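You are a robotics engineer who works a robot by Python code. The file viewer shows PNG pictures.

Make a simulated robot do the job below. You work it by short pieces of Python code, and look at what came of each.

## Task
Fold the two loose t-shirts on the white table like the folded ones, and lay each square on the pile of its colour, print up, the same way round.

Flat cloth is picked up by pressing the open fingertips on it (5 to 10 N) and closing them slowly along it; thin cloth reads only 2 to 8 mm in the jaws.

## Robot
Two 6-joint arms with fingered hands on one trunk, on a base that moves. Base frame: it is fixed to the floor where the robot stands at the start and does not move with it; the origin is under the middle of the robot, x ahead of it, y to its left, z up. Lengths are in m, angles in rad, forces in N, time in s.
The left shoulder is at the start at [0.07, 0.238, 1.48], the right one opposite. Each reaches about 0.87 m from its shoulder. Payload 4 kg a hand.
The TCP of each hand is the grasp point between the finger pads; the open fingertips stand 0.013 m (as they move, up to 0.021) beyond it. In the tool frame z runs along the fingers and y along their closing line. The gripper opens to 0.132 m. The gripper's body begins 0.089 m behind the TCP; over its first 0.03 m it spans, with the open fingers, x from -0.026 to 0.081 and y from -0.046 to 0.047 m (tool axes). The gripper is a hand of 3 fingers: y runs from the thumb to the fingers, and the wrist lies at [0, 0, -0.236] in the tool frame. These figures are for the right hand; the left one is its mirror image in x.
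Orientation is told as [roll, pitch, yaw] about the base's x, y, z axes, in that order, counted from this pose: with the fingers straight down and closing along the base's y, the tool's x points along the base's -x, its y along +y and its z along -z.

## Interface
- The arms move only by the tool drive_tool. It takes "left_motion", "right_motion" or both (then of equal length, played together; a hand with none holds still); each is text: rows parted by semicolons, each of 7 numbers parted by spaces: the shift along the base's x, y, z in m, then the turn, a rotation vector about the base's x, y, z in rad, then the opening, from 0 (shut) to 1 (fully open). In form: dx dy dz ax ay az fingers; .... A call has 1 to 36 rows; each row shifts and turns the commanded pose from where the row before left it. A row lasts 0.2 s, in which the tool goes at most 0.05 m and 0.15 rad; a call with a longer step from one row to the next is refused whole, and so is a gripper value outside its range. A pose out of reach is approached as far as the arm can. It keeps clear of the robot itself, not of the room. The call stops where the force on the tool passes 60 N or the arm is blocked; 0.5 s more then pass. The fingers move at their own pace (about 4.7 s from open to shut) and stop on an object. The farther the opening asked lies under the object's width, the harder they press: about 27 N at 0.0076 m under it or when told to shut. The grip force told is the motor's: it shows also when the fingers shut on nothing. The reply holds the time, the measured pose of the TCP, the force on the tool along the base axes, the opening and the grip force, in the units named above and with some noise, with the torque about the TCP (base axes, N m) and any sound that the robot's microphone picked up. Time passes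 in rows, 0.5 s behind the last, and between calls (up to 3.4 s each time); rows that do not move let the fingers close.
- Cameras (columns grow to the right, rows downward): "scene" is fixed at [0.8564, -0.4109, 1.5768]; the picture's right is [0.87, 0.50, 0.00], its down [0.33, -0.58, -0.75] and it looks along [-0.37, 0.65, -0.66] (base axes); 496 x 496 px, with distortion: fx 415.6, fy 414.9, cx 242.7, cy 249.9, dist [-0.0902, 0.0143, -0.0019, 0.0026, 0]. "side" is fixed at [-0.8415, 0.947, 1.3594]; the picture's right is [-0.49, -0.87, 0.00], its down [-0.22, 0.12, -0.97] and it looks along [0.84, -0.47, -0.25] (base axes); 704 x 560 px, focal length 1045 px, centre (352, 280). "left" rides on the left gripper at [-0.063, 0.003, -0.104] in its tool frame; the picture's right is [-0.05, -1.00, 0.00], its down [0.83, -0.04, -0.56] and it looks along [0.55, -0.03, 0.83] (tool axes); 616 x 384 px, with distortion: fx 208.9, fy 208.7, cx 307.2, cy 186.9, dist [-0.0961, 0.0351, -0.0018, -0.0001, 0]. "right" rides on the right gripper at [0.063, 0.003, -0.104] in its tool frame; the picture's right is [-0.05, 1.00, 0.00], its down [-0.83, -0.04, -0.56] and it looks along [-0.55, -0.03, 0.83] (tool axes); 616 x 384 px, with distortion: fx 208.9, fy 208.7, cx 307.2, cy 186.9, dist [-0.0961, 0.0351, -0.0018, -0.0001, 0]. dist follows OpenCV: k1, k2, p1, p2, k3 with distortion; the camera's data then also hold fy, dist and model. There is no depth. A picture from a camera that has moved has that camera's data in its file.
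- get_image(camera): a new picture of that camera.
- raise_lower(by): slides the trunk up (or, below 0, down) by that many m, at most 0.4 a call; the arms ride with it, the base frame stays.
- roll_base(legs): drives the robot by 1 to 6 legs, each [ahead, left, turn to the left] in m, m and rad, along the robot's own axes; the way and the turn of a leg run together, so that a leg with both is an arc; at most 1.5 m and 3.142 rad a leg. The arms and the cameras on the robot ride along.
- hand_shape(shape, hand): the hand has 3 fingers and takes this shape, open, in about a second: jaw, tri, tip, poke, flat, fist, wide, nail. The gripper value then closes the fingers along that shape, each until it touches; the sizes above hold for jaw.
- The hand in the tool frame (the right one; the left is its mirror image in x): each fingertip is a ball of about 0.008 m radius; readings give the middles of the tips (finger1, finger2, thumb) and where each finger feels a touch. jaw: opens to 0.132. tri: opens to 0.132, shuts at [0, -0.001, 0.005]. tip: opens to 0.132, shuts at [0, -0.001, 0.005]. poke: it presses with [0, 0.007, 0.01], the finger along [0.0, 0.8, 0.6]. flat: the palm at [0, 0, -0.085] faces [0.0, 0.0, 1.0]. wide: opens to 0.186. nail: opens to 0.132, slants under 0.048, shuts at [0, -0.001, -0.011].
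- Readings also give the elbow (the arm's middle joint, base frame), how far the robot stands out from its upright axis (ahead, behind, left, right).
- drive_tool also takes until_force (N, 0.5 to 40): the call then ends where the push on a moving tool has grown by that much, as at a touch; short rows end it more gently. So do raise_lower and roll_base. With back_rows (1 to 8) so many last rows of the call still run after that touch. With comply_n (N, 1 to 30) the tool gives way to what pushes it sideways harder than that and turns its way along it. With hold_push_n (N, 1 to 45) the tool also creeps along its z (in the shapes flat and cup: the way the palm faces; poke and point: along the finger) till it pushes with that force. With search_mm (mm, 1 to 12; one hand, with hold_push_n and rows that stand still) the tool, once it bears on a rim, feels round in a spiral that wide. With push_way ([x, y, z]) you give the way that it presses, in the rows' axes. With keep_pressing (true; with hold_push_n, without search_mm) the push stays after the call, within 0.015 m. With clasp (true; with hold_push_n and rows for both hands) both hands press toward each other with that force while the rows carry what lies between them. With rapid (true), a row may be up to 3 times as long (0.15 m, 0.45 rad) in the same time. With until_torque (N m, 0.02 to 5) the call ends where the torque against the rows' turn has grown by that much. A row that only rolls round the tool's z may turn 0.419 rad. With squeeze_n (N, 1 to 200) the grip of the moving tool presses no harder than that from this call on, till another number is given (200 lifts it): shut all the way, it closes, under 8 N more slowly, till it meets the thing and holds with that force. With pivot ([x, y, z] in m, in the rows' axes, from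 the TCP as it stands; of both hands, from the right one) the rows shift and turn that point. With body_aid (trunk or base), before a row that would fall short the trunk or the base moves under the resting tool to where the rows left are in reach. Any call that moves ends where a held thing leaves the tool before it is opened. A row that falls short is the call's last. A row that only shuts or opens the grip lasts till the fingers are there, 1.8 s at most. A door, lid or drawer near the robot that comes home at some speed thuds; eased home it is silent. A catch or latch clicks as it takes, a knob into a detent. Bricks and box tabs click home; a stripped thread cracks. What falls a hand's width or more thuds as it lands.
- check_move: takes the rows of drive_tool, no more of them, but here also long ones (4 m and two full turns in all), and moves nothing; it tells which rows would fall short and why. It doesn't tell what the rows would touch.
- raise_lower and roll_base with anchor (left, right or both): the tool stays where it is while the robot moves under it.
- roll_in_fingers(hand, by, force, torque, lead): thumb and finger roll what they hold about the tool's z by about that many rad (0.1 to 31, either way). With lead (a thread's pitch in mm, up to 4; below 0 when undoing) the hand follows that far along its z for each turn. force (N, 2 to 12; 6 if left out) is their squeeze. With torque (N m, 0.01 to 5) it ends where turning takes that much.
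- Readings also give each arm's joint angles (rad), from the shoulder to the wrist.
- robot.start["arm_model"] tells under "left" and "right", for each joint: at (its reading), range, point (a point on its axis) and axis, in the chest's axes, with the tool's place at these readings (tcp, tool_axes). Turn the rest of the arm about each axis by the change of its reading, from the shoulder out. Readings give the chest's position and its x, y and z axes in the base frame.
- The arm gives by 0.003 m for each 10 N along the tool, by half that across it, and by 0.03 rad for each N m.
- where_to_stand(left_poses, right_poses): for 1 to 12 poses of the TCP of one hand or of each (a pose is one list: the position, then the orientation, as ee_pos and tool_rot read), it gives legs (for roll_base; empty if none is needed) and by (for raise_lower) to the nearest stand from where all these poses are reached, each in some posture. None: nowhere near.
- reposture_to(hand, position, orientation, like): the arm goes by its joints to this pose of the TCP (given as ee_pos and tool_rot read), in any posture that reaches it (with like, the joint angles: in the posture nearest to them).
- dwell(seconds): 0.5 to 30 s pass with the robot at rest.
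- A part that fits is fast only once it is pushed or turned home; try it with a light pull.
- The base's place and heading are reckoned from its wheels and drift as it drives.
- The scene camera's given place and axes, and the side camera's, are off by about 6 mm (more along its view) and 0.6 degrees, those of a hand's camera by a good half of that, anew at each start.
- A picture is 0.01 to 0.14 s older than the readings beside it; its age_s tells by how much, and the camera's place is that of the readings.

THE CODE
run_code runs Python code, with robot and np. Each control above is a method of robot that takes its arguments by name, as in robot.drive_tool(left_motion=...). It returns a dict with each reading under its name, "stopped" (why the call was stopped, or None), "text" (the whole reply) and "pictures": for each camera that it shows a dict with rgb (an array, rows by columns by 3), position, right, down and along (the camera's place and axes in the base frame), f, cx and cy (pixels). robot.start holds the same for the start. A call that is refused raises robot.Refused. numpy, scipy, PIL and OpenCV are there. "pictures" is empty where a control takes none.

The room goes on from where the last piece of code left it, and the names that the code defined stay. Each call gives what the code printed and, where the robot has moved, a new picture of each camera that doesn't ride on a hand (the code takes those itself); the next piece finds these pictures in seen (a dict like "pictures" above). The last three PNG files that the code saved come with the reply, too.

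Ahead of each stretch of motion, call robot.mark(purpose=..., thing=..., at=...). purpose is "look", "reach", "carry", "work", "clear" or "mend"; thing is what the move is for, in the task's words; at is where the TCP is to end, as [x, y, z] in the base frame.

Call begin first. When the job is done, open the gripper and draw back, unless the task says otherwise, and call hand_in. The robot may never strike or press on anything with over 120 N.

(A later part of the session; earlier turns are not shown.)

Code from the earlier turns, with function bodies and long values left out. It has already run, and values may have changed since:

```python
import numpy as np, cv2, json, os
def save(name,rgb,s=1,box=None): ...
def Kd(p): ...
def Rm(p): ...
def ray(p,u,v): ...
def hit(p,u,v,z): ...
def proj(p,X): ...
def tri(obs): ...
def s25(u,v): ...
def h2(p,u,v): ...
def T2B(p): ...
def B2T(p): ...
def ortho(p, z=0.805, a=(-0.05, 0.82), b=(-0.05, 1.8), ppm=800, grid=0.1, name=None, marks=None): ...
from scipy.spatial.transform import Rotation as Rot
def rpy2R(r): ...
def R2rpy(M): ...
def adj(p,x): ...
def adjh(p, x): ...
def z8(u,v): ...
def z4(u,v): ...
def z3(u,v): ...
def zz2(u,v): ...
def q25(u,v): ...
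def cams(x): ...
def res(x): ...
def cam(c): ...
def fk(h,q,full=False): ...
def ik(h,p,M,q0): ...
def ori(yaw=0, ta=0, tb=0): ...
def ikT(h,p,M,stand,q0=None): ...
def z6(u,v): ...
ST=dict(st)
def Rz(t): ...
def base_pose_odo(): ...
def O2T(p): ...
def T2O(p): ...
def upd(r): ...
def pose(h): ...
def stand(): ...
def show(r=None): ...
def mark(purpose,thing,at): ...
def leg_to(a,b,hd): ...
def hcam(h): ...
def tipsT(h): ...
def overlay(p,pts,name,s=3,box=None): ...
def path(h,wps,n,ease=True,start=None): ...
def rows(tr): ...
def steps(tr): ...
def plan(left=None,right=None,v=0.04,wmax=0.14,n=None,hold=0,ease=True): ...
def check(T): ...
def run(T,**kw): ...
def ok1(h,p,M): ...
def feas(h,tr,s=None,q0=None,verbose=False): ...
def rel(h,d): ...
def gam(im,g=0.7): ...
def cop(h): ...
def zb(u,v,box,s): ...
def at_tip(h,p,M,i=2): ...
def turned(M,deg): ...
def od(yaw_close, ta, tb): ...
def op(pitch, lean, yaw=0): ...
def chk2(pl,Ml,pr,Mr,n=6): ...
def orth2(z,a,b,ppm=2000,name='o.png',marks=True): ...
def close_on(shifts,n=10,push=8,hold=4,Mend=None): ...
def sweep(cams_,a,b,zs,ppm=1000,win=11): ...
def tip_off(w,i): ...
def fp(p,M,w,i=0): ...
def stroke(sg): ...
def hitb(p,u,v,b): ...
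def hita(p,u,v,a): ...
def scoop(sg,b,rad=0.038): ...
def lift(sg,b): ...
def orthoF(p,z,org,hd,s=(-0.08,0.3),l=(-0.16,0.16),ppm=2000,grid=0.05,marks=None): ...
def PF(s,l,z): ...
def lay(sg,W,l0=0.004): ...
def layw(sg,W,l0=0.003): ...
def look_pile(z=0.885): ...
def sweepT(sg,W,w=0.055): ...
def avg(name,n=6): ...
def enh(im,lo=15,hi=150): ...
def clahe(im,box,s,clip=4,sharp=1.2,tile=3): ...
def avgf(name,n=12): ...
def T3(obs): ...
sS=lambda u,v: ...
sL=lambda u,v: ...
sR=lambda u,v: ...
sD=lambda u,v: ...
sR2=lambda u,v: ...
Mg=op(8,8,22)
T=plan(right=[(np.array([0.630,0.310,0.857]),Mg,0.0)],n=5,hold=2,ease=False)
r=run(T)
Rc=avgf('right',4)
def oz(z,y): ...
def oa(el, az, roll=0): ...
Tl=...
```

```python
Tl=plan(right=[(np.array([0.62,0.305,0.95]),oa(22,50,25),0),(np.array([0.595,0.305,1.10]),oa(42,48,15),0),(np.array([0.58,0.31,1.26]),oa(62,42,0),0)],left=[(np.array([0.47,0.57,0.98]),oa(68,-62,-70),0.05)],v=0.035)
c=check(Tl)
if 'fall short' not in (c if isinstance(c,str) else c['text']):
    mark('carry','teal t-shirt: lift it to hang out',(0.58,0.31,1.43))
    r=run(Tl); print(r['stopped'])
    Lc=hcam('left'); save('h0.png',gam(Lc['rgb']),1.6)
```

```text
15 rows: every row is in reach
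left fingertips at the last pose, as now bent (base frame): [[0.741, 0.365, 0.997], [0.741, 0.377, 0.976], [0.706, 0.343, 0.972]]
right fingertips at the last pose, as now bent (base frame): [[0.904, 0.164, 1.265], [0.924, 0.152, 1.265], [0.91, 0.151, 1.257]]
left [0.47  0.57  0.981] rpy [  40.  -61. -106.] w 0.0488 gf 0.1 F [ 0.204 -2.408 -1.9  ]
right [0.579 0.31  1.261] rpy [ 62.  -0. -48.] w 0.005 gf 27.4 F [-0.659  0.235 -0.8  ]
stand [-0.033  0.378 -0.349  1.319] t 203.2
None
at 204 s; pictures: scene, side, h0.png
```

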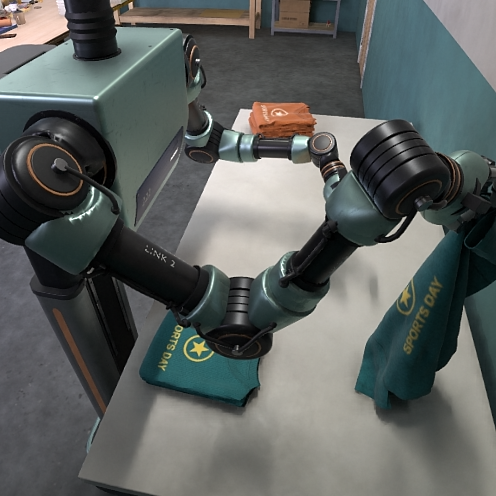

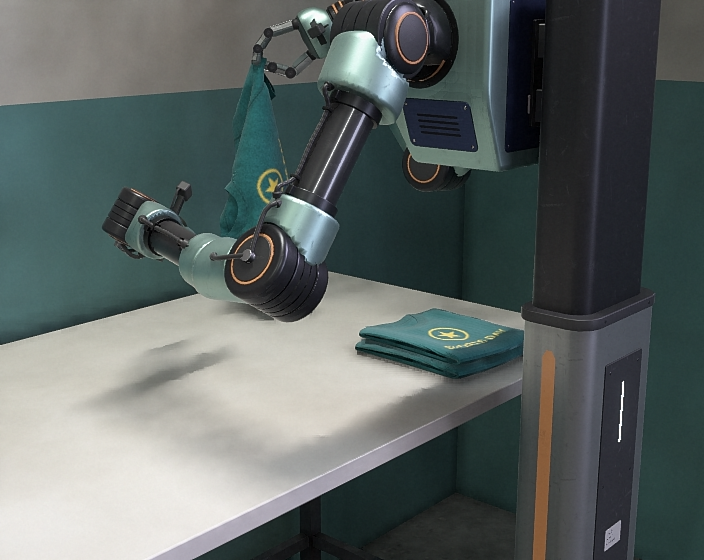

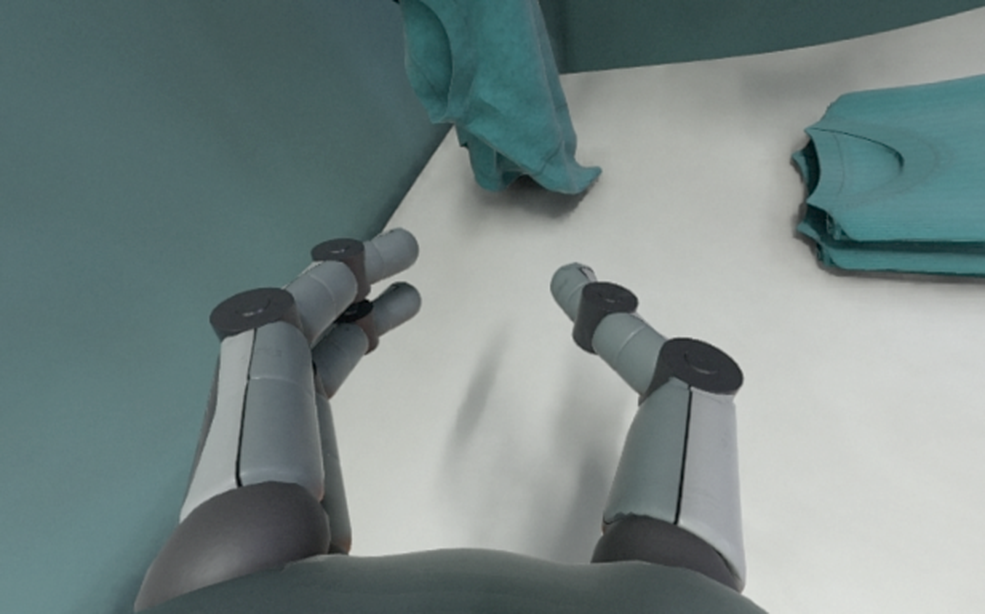

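```python
mark('carry','teal t-shirt: lift it to hang out',(0.58,0.31,1.43))
r=robot.raise_lower(by=0.17); upd(r); show(r)
Lc=hcam('left'); Rc=hcam('right'); Sc=cam('scene'); Dc=cam('side')
save('h0.png',gam(np.vstack([Lc['rgb'],Rc['rgb']])),1.6)
save('s0.png',gam(Sc['rgb']),3,(300,100,496,440))
save('s1.png',gam(Dc['rgb']),3,(150,0,400,340))
```

```text
left [0.47  0.569 1.151] rpy [  40.  -61. -106.] w 0.0488 gf 0.0 F [-0.273 -2.556 -1.7  ]
right [0.579 0.31  1.43 ] rpy [ 62.  -0. -48.] w 0.005 gf 26.9 F [-0.498  0.39  -0.4  ]
stand [-0.033  0.378 -0.349  1.49 ] t 206.4
at 207 s; pictures: scene, side, h0.png, s0.png, s1.png
```

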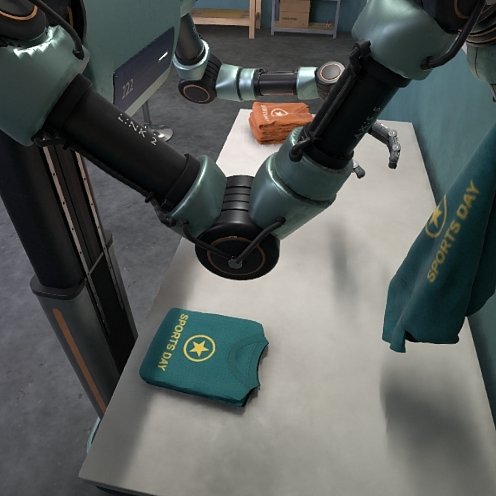

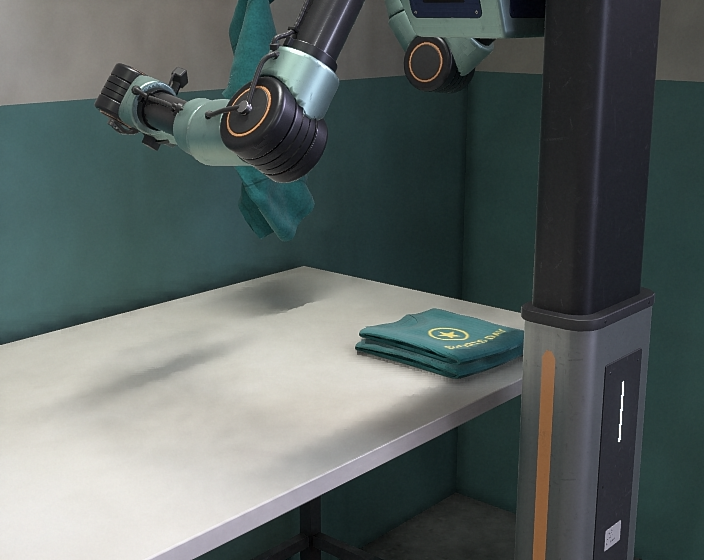

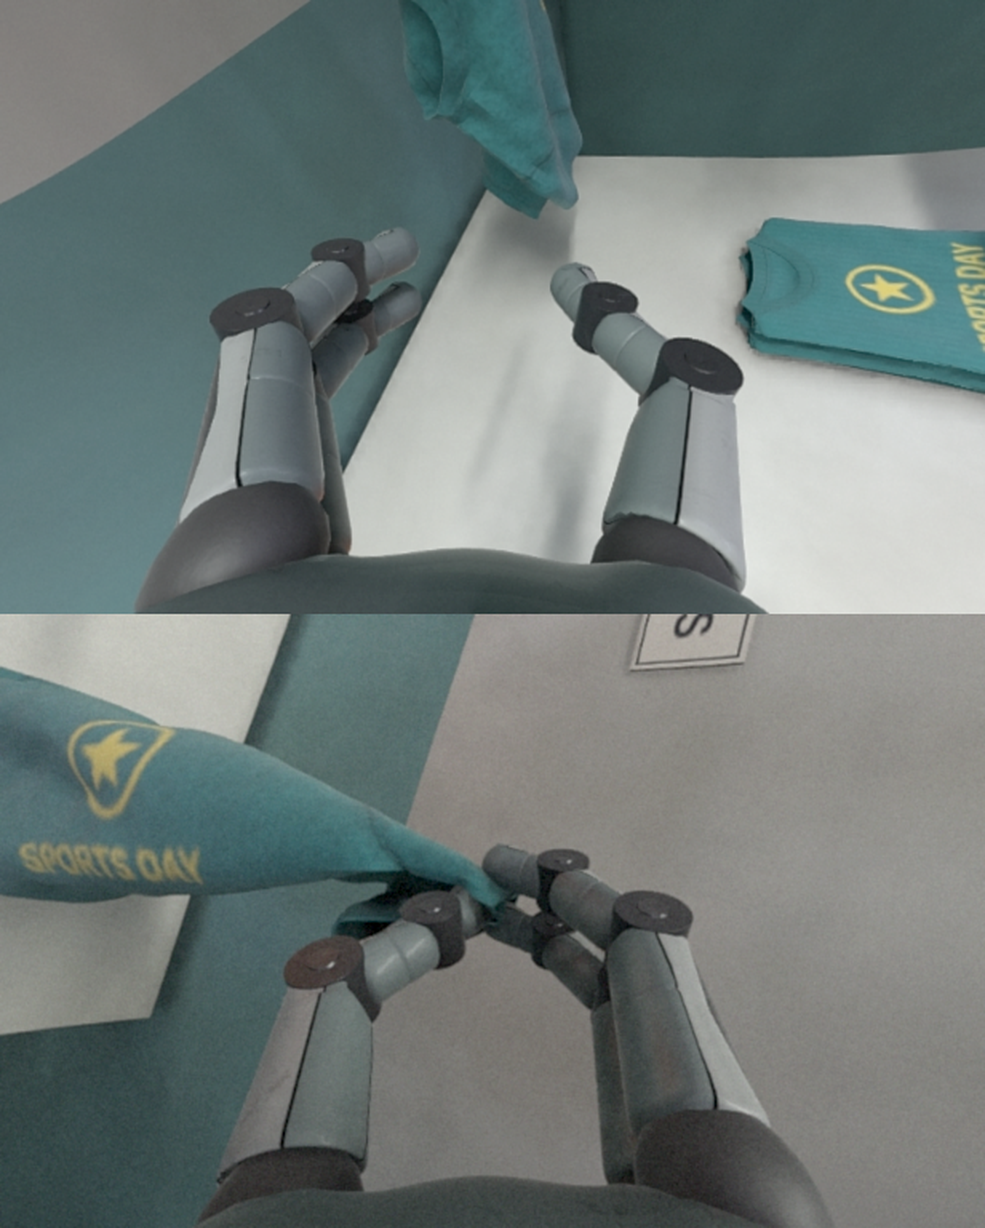

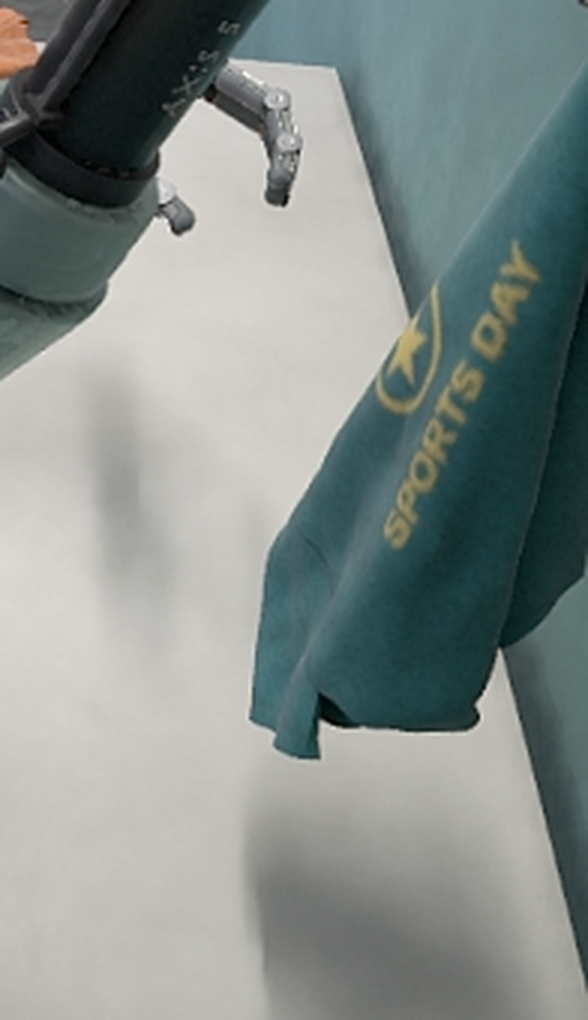

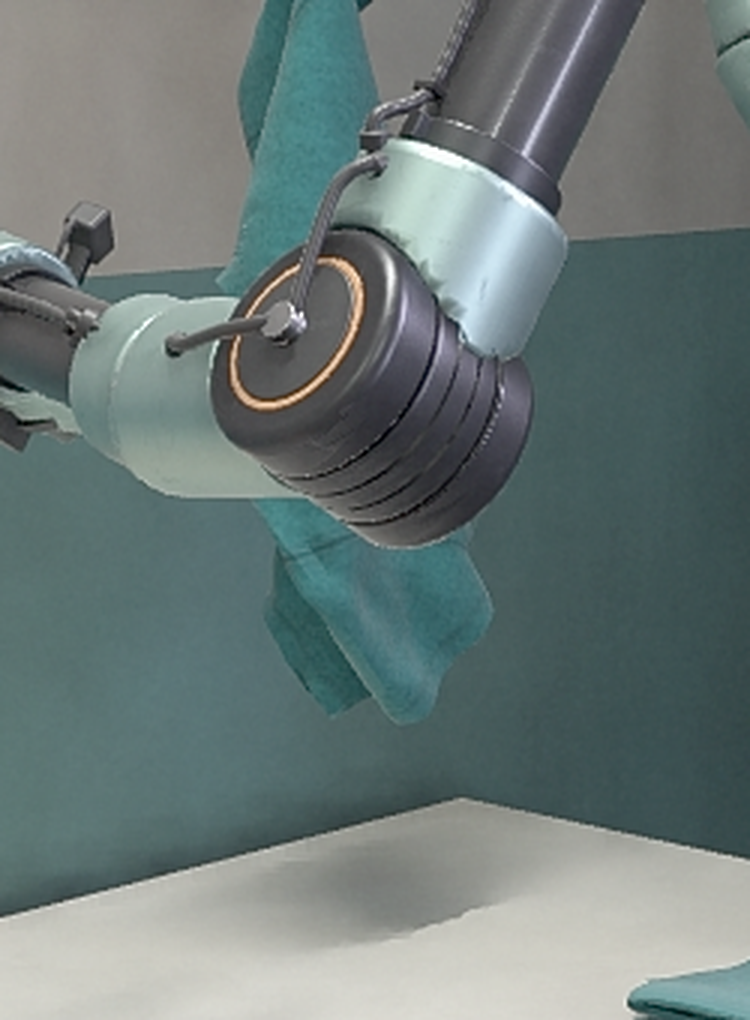

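```python
mark('carry','teal t-shirt: to the free middle of the table',(0.25,0.80,1.43))
r=robot.roll_base(legs=[leg_to(-0.36,0.87,0)]); upd(r); show(r); print(r['stopped'])
Lc=hcam('left'); Rc=hcam('right'); Sc=avgf('scene',6); Dc=avgf('side',4)
save('h0.png',gam(np.vstack([Lc['rgb'],Rc['rgb']])),1.6)
save('s0.png',gam(Sc['rgb']),4,(180,0,400,260))
print(r['right_joint angles'], [j['range'] for j in robot.start['arm_model']['right']['joints']] if 'joints' in robot.start['arm_model']['right'] else robot.start['arm_model']['right'].keys())
```

```text
left [0.134 1.068 1.151] rpy [  40.  -61. -105.] w 0.0488 gf 0.0 F [ 0.076 -2.469 -1.6  ]
right [0.247 0.81  1.431] rpy [ 62.  -0. -47.] w 0.005 gf 27.3 F [-0.276  0.417 -0.9  ]
stand [-0.365  0.862  0.568  1.49 ] t 211.3
None
[0.702, -0.141, 0.0, 2.028, 0.515, -1.773, -0.335] dict_keys(['at', 'range', 'point', 'axis', 'slides', 'tcp', 'tool_axes'])
at 214 s; pictures: scene, side, h0.png, s0.png
```

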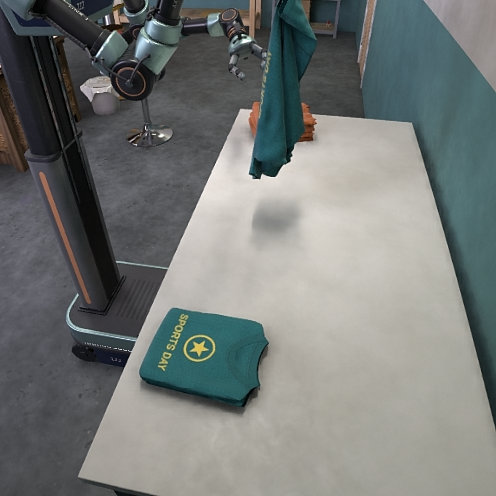

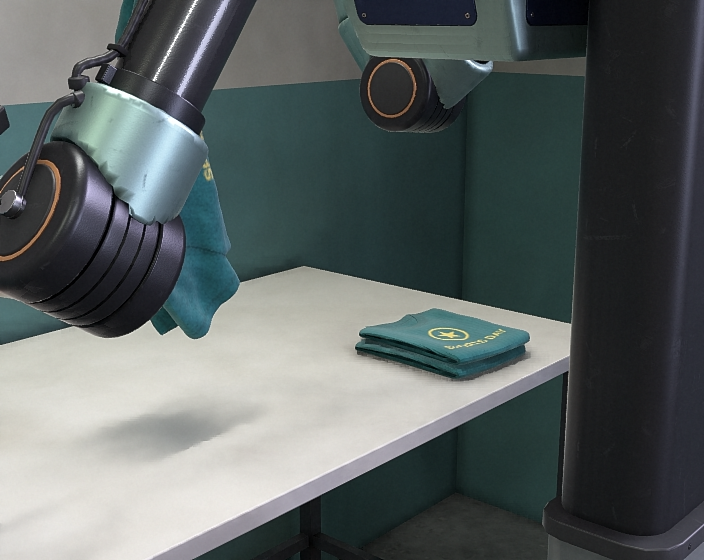

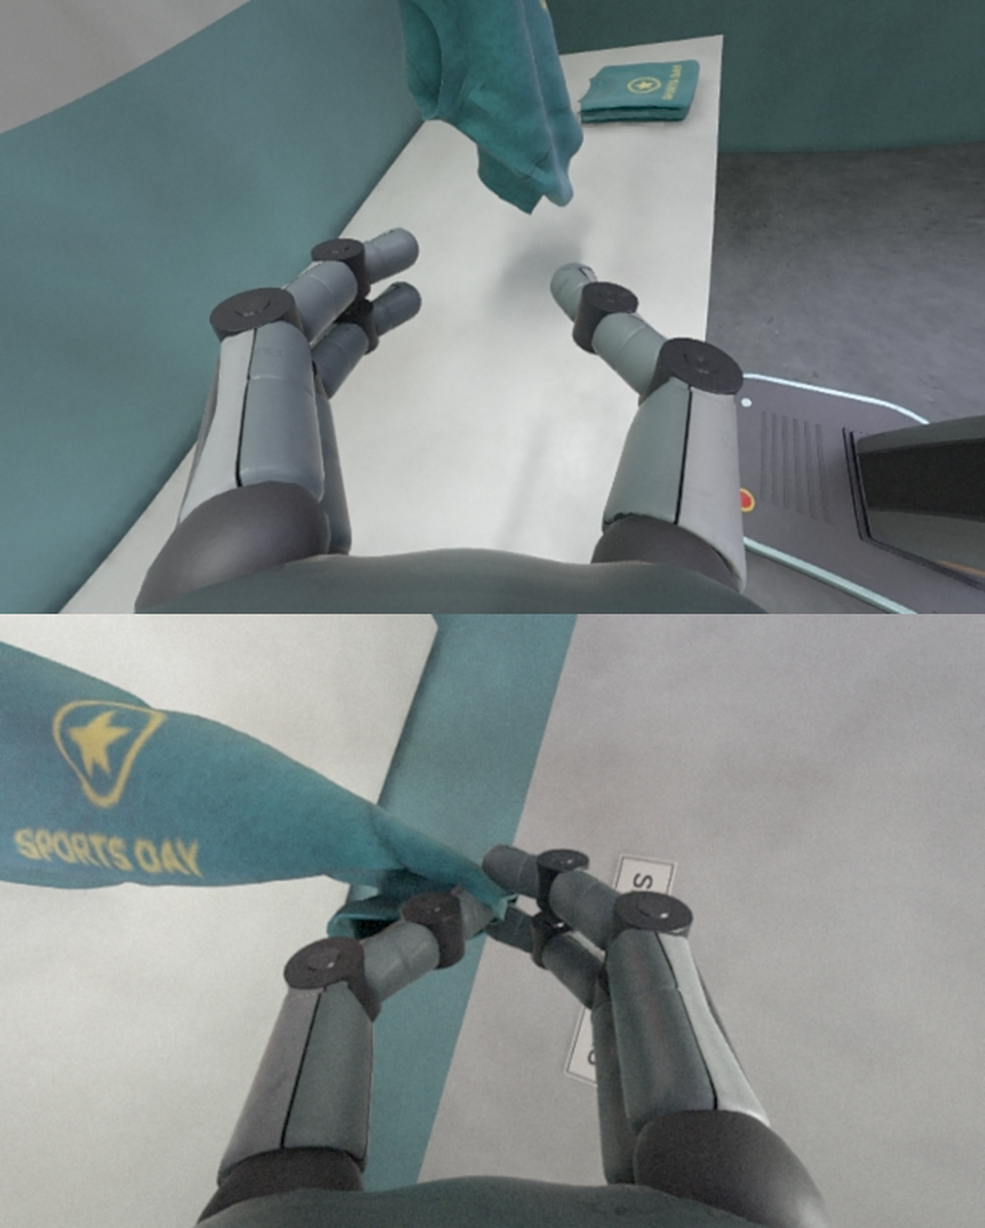

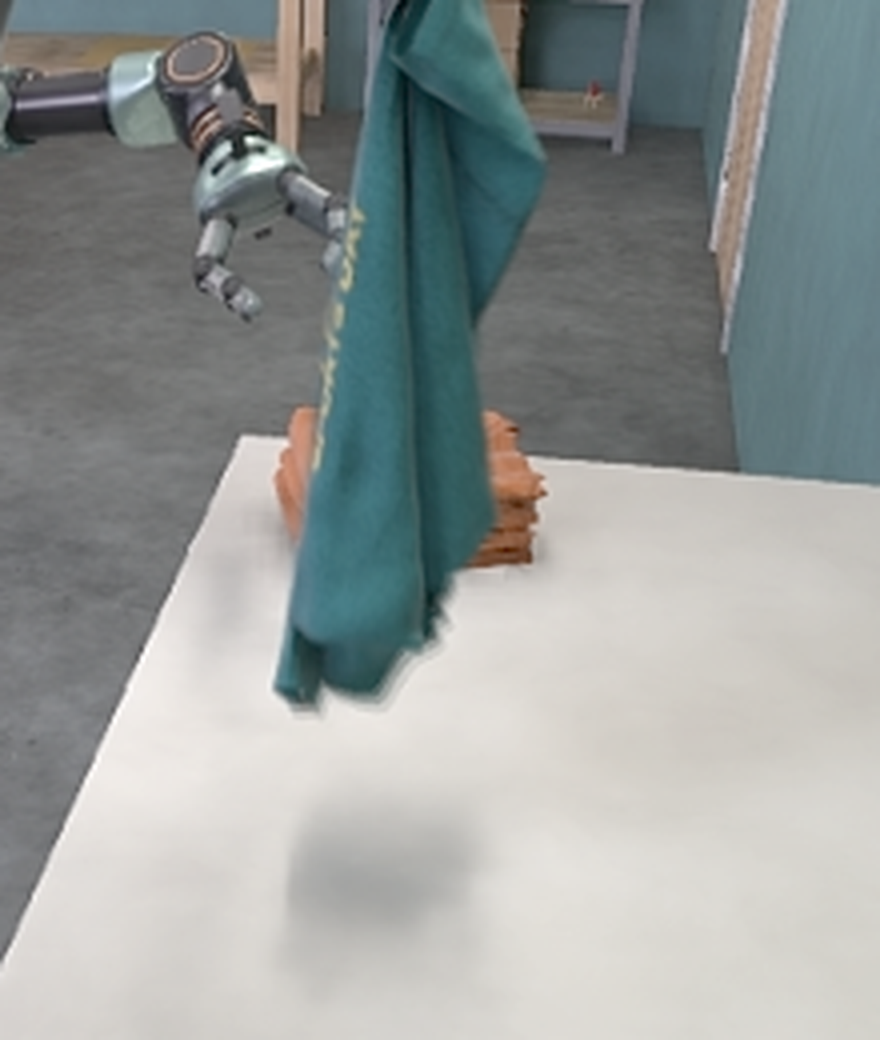

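```python
print(robot.start['arm_model']['right']['range'])
pR,MR=pose('right'); pL,ML=pose('left')
rz=lambda d:Rot.from_euler('z',d,degrees=True).as_matrix()
pr=np.array([0.247,0.80,1.43])
T=plan(right=[(pR+(pr-pR)*k/3,MR@rz(-138*k/3),0) for k in (1,2,3)],left=[(np.array([0.125,1.05,1.10]),oa(75,-60,-78),0.05)],hold=2)
c=check(T)
if 'fall short' not in (c if isinstance(c,str) else c['text']):
    mark('work','teal t-shirt: turn the hem corner to the left hand',pr)
    r=run(T); print(r['stopped'], r['right_joint angles'])
```

```text
[[-1.15192, 2.96706], [-0.40143, 2.56563], [0.0, 0.0], [0.03491, 2.51327], [-2.86234, 2.86234], [-2.00713, 2.00713], [-3.00197, 3.00197]]
24 rows: every row is in reach
left fingertips at the last pose, as now bent (base frame): [[0.261, 0.713, 1.116], [0.261, 0.72, 1.093], [0.216, 0.67, 1.091]]
right fingertips at the last pose, as now bent (base frame): [[0.436, 0.496, 1.416], [0.425, 0.511, 1.431], [0.437, 0.502, 1.432]]
left [0.126 1.049 1.1  ] rpy [  38.  -70. -100.] w 0.0488 gf 0.0 F [ 0.359 -2.569 -1.7  ]
right [0.248 0.799 1.429] rpy [-54. -36. 110.] w 0.003 gf 26.8 F [-0.632  0.013 -0.4  ]
stand [-0.365  0.862  0.568  1.49 ] t 218.5
None [0.703, -0.096, 0.0, 2.026, 0.56, -1.77, -2.728]
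at 219 s; pictures: scene, side
```

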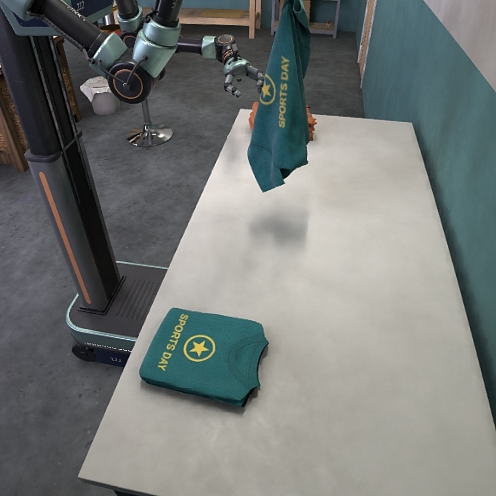

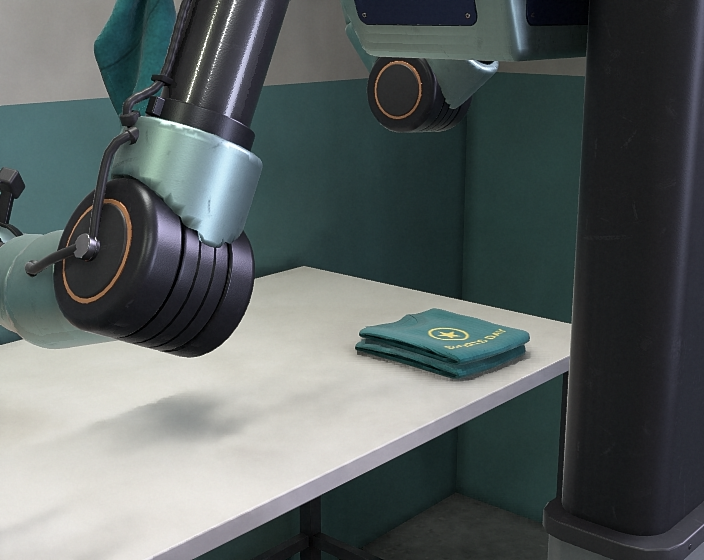

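```python
Lc=hcam('left'); Rc=hcam('right'); Sc=cam('scene'); Dc=cam('side')
save('h0.png',gam(Lc['rgb']),4,(180,0,450,220))
save('h1.png',gam(Rc['rgb']),2.2,(100,0,616,384))
save('s0.png',gam(Sc['rgb']),5,(200,0,360,210))
```

```text
at 220 s; pictures: h0.png, h1.png, s0.png
```

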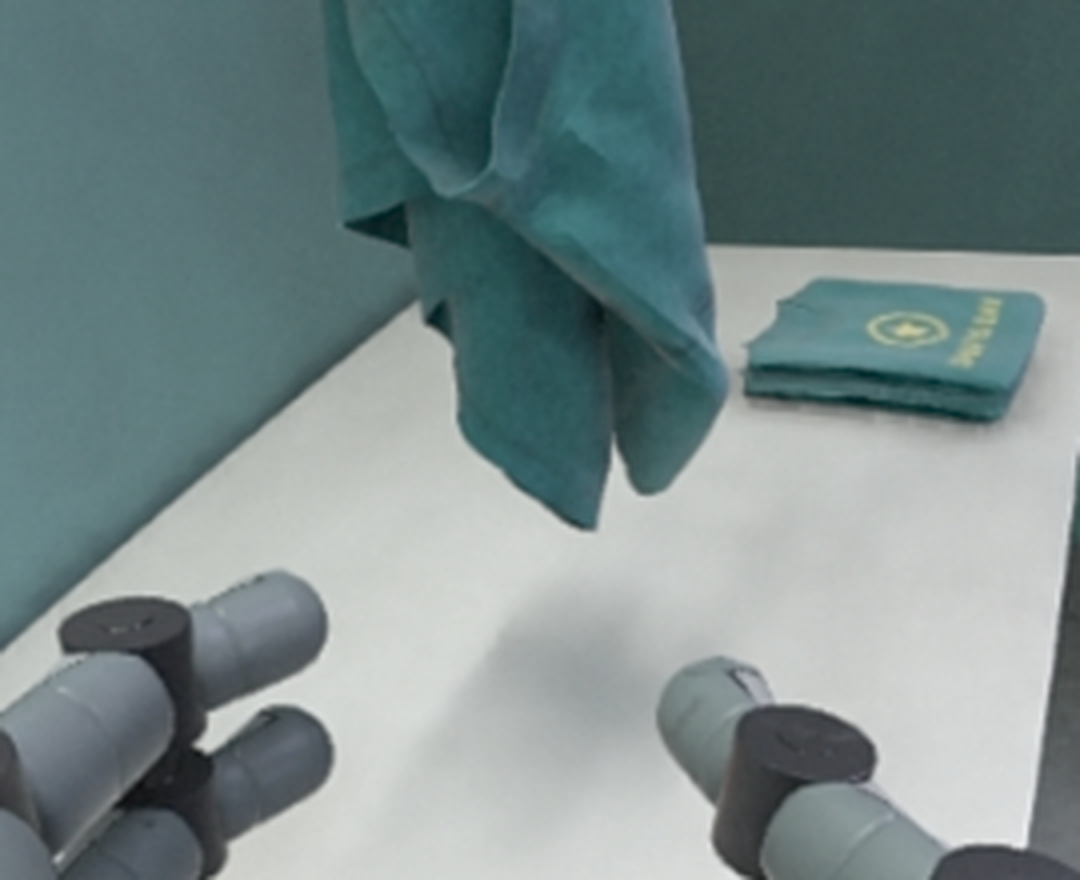

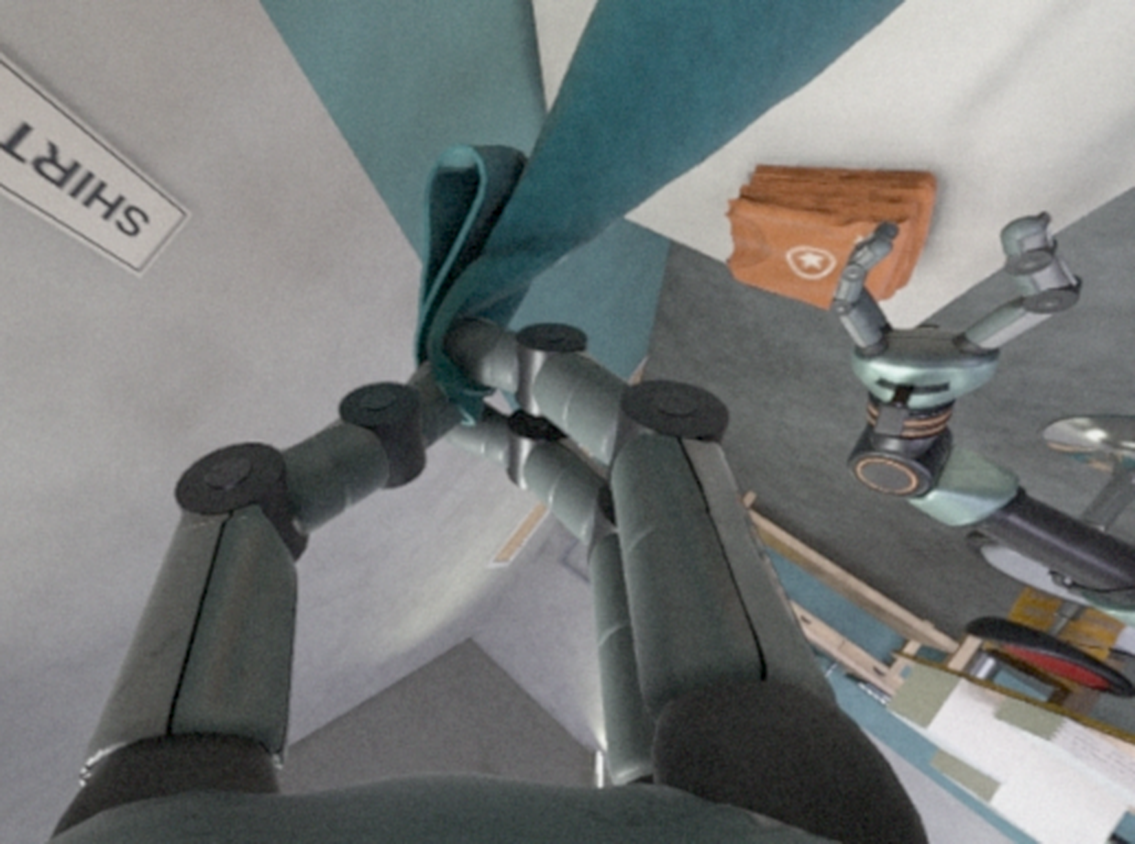

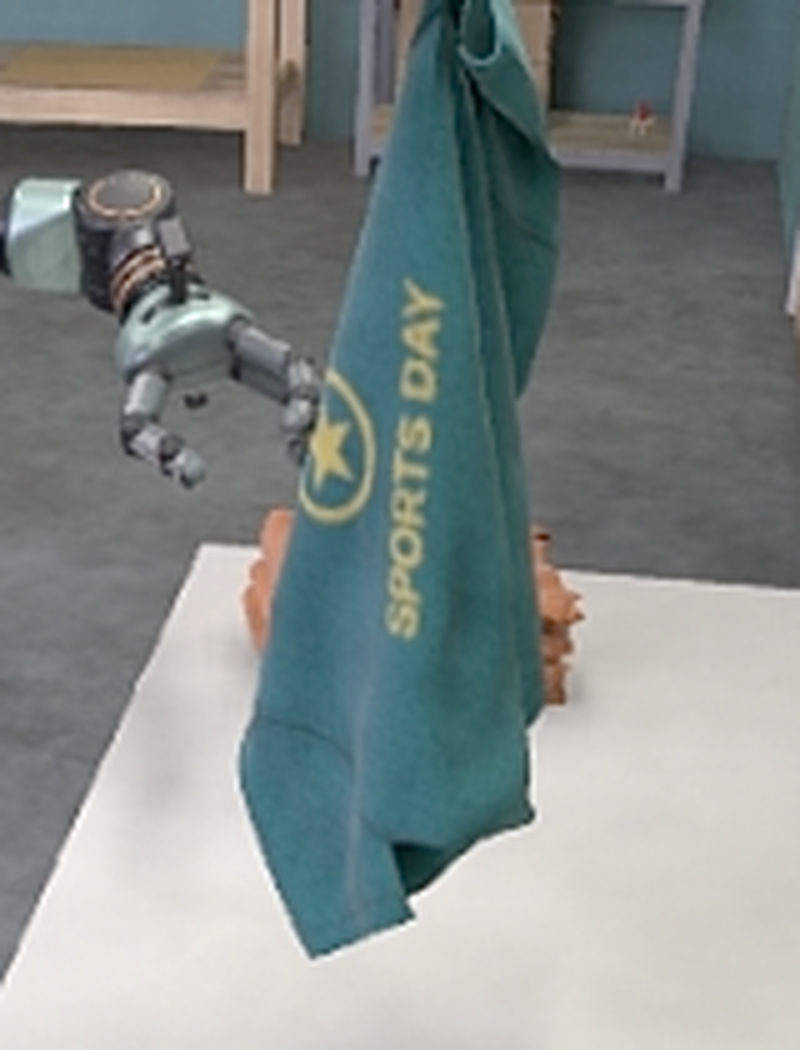

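```python
Lc=hcam('left'); Sc=cam('scene'); Dc=cam('side')
save('h0.png',gam(Lc['rgb']),6,(220,0,390,150))
sL=lambda u,v:(Lc,180+u/4-.5,v/4-.5)
sS=lambda u,v:(Sc,200+u/5-.5,v/5-.5)
print('cam',B2T(np.array(Lc['position'])).round(3),B2T(np.array(Sc['position'])).round(3),B2T(np.array(Dc['position'])).round(3))
for z in (1.02,1.04,1.06,1.08):
    X=hit(*sL(345,222),z); print(z,B2T(X).round(3),np.linalg.norm(B2T(X)-pose('right')[0]).round(3),((proj(Sc,X)-[200,0]+.5)*5).round())
print('low sleeve',T3([sL(650,493),sS(313,958)]))
print('shoulder',T3([sL(727,385),sS(242,770)]))
for z in (0.86,0.88,0.9):
    X=hit(*sL(595,528),z); print(z,B2T(X).round(3),np.linalg.norm(B2T(X)-pose('right')[0]).round(3),((proj(Sc,X)-[200,0]+.5)*5).round())
for z in (1.05,1.08,1.11):
    X=hit(*sL(450,193),z); print('collar pt',z,B2T(X).round(3),np.linalg.norm(B2T(X)-pose('right')[0]).round(3),((proj(Sc,X)-[200,0]+.5)*5).round())
save('s1.png',gam(Dc['rgb']),3,(0,0,300,380))
```

```text
cam [0.074 1.118 1.189] [ 0.34  -0.198  1.573] [-0.806  1.643  1.359]
1.02 [0.517 0.597 1.02 ] 0.53 [[ 930. 1048.]]
1.04 [0.465 0.659 1.04 ] 0.467 [[816. 925.]]
1.06 [0.413 0.72  1.06 ] 0.412 [[710. 812.]]
1.08 [0.36  0.781 1.08 ] 0.367 [[611. 708.]]
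[array([0.006, 0.006])] low sleeve [0.222 0.751 0.934]
[array([0.002, 0.002])] shoulder [0.172 0.793 1.021]
0.86 [0.294 0.692 0.86 ] 0.581 [[ 435. 1141.]]
0.88 [0.28  0.718 0.88 ] 0.556 [[ 418. 1081.]]
0.9 [0.267 0.744 0.9  ] 0.532 [[ 401. 1022.]]
collar pt 1.05 [0.393 0.643 1.05 ] 0.435 [[663. 911.]]
collar pt 1.08 [0.324 0.745 1.08 ] 0.361 [[534. 736.]]
collar pt 1.11 [0.256 0.847 1.11 ] 0.323 [[421. 583.]]
at 220 s; pictures: h0.png, s1.png
```

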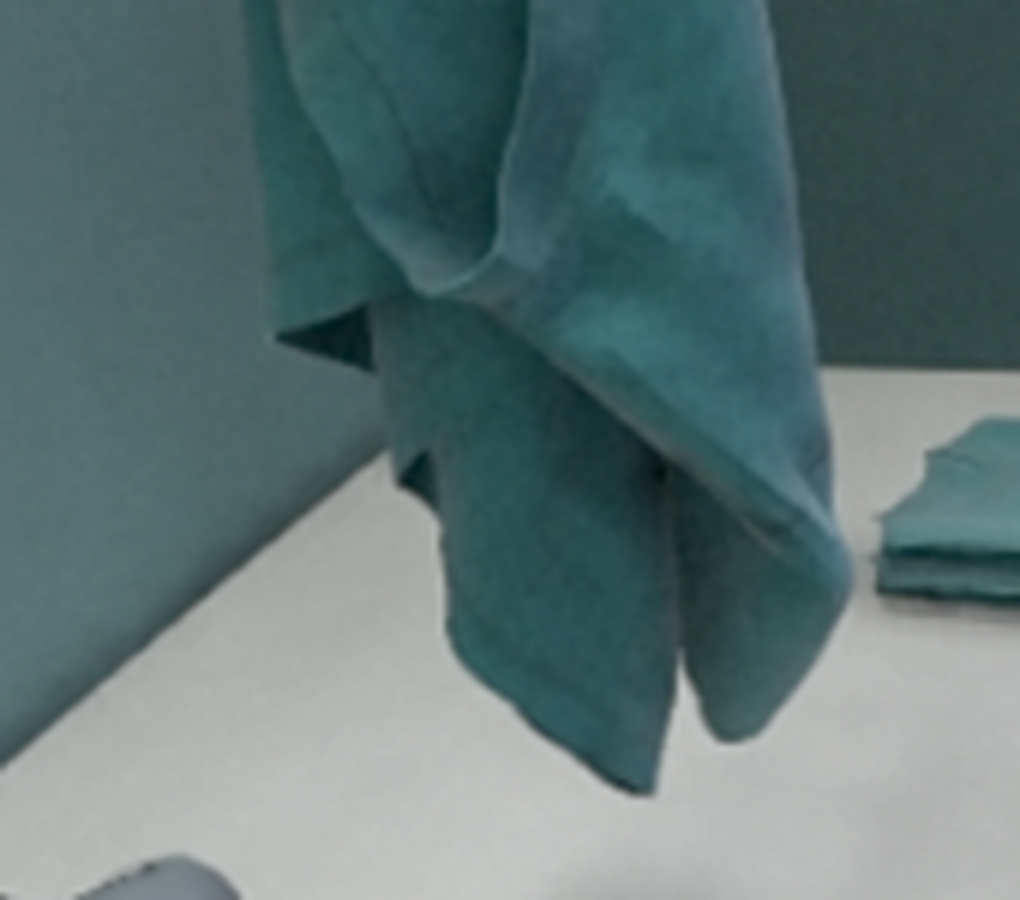

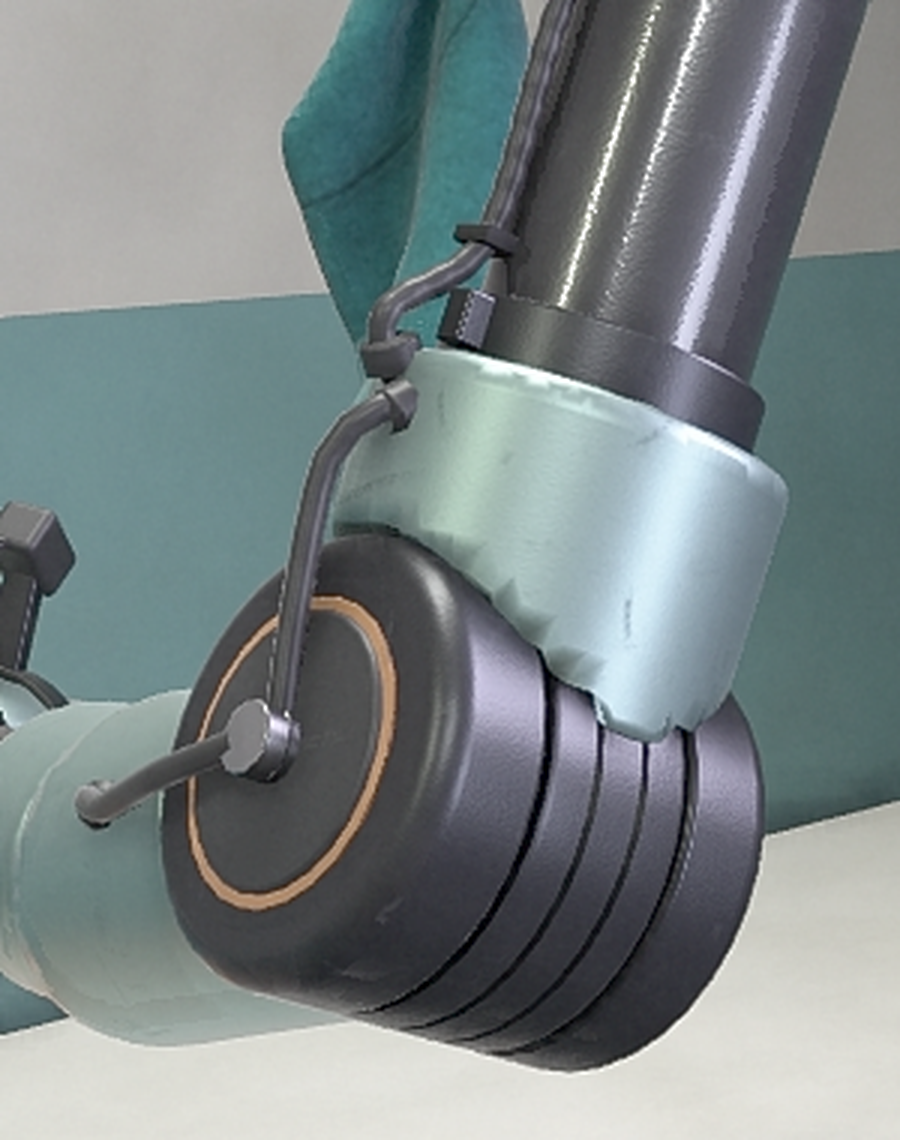

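```python
def ok(c): return 'fall short' not in (c if isinstance(c,str) else c['text'])
def chk(T):
    c=check(T); return ok(c)
for (a_,el,az,ro) in [(0.11,65,88,-92),(0.11,65,80,-95),(0.12,70,80,-90)]:
    print(ikT('right',np.array([a_,0.80,1.42]),oa(el,az,ro),stand(),np.array(ST['right_joint angles']) if 'right_joint angles' in ST else None))
print(ikT('left',np.array([0.15,0.99,1.085]),oa(80,-90,-90),stand()))
print(list(ST.keys())[:10])
```

```text
(array([ 0.66 ,  0.187,  0.   ,  1.974,  1.487, -1.857, -2.135]), 2.081180078412234e-14, array([[-0.296,  0.693,  1.49 ],
       [-0.295,  0.623,  1.49 ],
       [-0.237,  0.606,  1.415],
       [-0.077,  0.566,  1.26 ],
       [-0.002,  0.569,  1.333],
       [ 0.103,  0.586,  1.52 ],
       [ 0.104,  0.636,  1.497]]))
(array([ 0.608,  0.203,  0.   ,  2.091,  1.398, -1.791, -2.088]), 9.256234789102034e-15, array([[-0.296,  0.693,  1.49 ],
       [-0.295,  0.623,  1.49 ],
       [-0.241,  0.605,  1.413],
       [-0.09 ,  0.561,  1.25 ],
       [-0.02 ,  0.567,  1.328],
       [ 0.073,  0.589,  1.52 ],
       [ 0.081,  0.638,  1.497]]))
(array([ 0.568,  0.234,  0.   ,  2.059,  1.449, -1.68 , -2.062]), 5.446100838538368e-13, array([[-0.296,  0.693,  1.49 ],
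       [-0.295,  0.623,  1.49 ],
       [-0.244,  0.602,  1.411],
       [-0.101,  0.551,  1.243],
       [-0.025,  0.557,  1.316],
       [ 0.081,  0.581,  1.501],
       [ 0.09 ,  0.632,  1.482]]))
(array([ 0.403,  0.228,  0.   ,  0.959,  1.586, -1.675, -0.216]), 5.334232741932783e-09, array([[-0.299,  1.029,  1.49 ],
       [-0.3  ,  1.099,  1.49 ],
       [-0.263,  1.121,  1.404],
       [-0.15 ,  1.173,  1.215],
       [-0.058,  1.193,  1.167],
       [ 0.15 ,  1.223,  1.126],
       [ 0.15 ,  1.169,  1.116]]))
['stopped', 'text', 't', 'left_ee_pos', 'left_tool_rot', 'left_ft_force', 'left_moment', 'left_gripper_width', 'left_grip_force', 'left_shape']
at 220 s; pictures: none, as the robot has not moved
```

```python
T=plan(right=[(np.array([0.115,0.80,1.425]),oa(65,86,-108),0)],left=[(np.array([0.155,1.0,1.085]),oa(80,-88,-90),0.05)],n=12,hold=3)
if chk(T):
    mark('reach','teal t-shirt: hem corner',(0.15,0.87,1.09))
    r=run(T); print(r['stopped'], r['right_joint angles'])
```

```text
15 rows: every row is in reach
left fingertips at the last pose, as now bent (base frame): [[0.312, 0.666, 1.095], [0.311, 0.669, 1.071], [0.249, 0.643, 1.083]]
right fingertips at the last pose, as now bent (base frame): [[0.307, 0.456, 1.411], [0.3, 0.463, 1.433], [0.311, 0.459, 1.425]]
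left [0.155 1.    1.084] rpy [ -1. -80. -87.] w 0.0488 gf 0.1 F [ 0.353 -2.885 -1.5  ]
right [0.115 0.8   1.425] rpy [-34. -60. 124.] w 0.0025 gf 27.0 F [-0.538 -0.021 -0.7  ]
stand [-0.365  0.862  0.568  1.49 ] t 223.4
None [0.654, 0.243, 0.0, 2.014, 1.518, -1.813, -2.375]
at 224 s; pictures: scene, side
```

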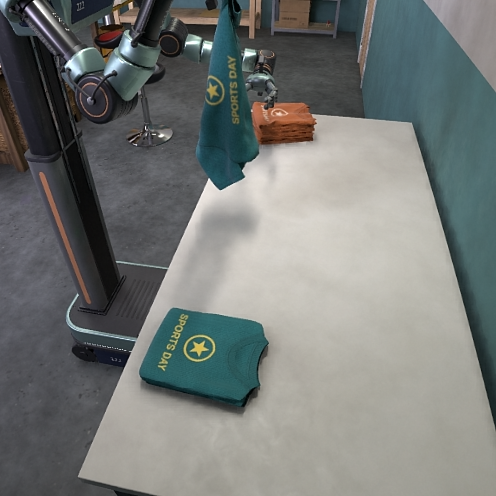

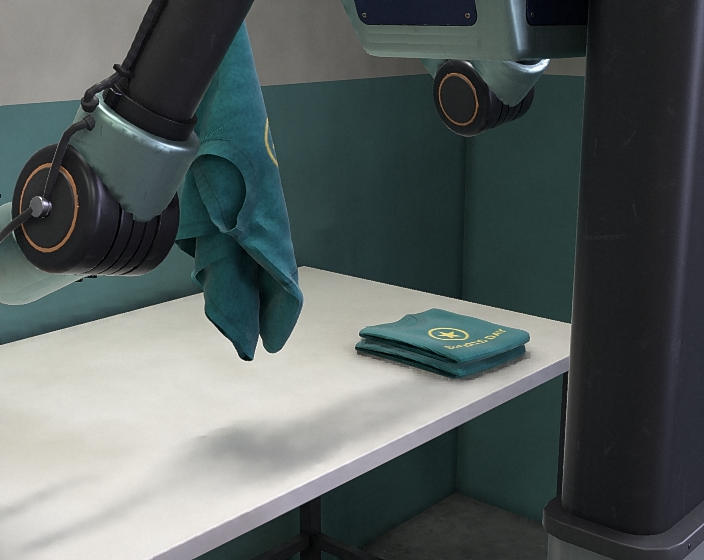

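```python
Lc=hcam('left'); Rc=hcam('right'); Sc=cam('scene'); Dc=cam('side')
save('h0.png',gam(Lc['rgb']),4,(170,0,440,240))
save('h1.png',gam(Rc['rgb']),1.8)
save('s0.png',gam(Sc['rgb']),5,(140,0,320,210))
```

```text
at 224 s; pictures: h0.png, h1.png, s0.png
```

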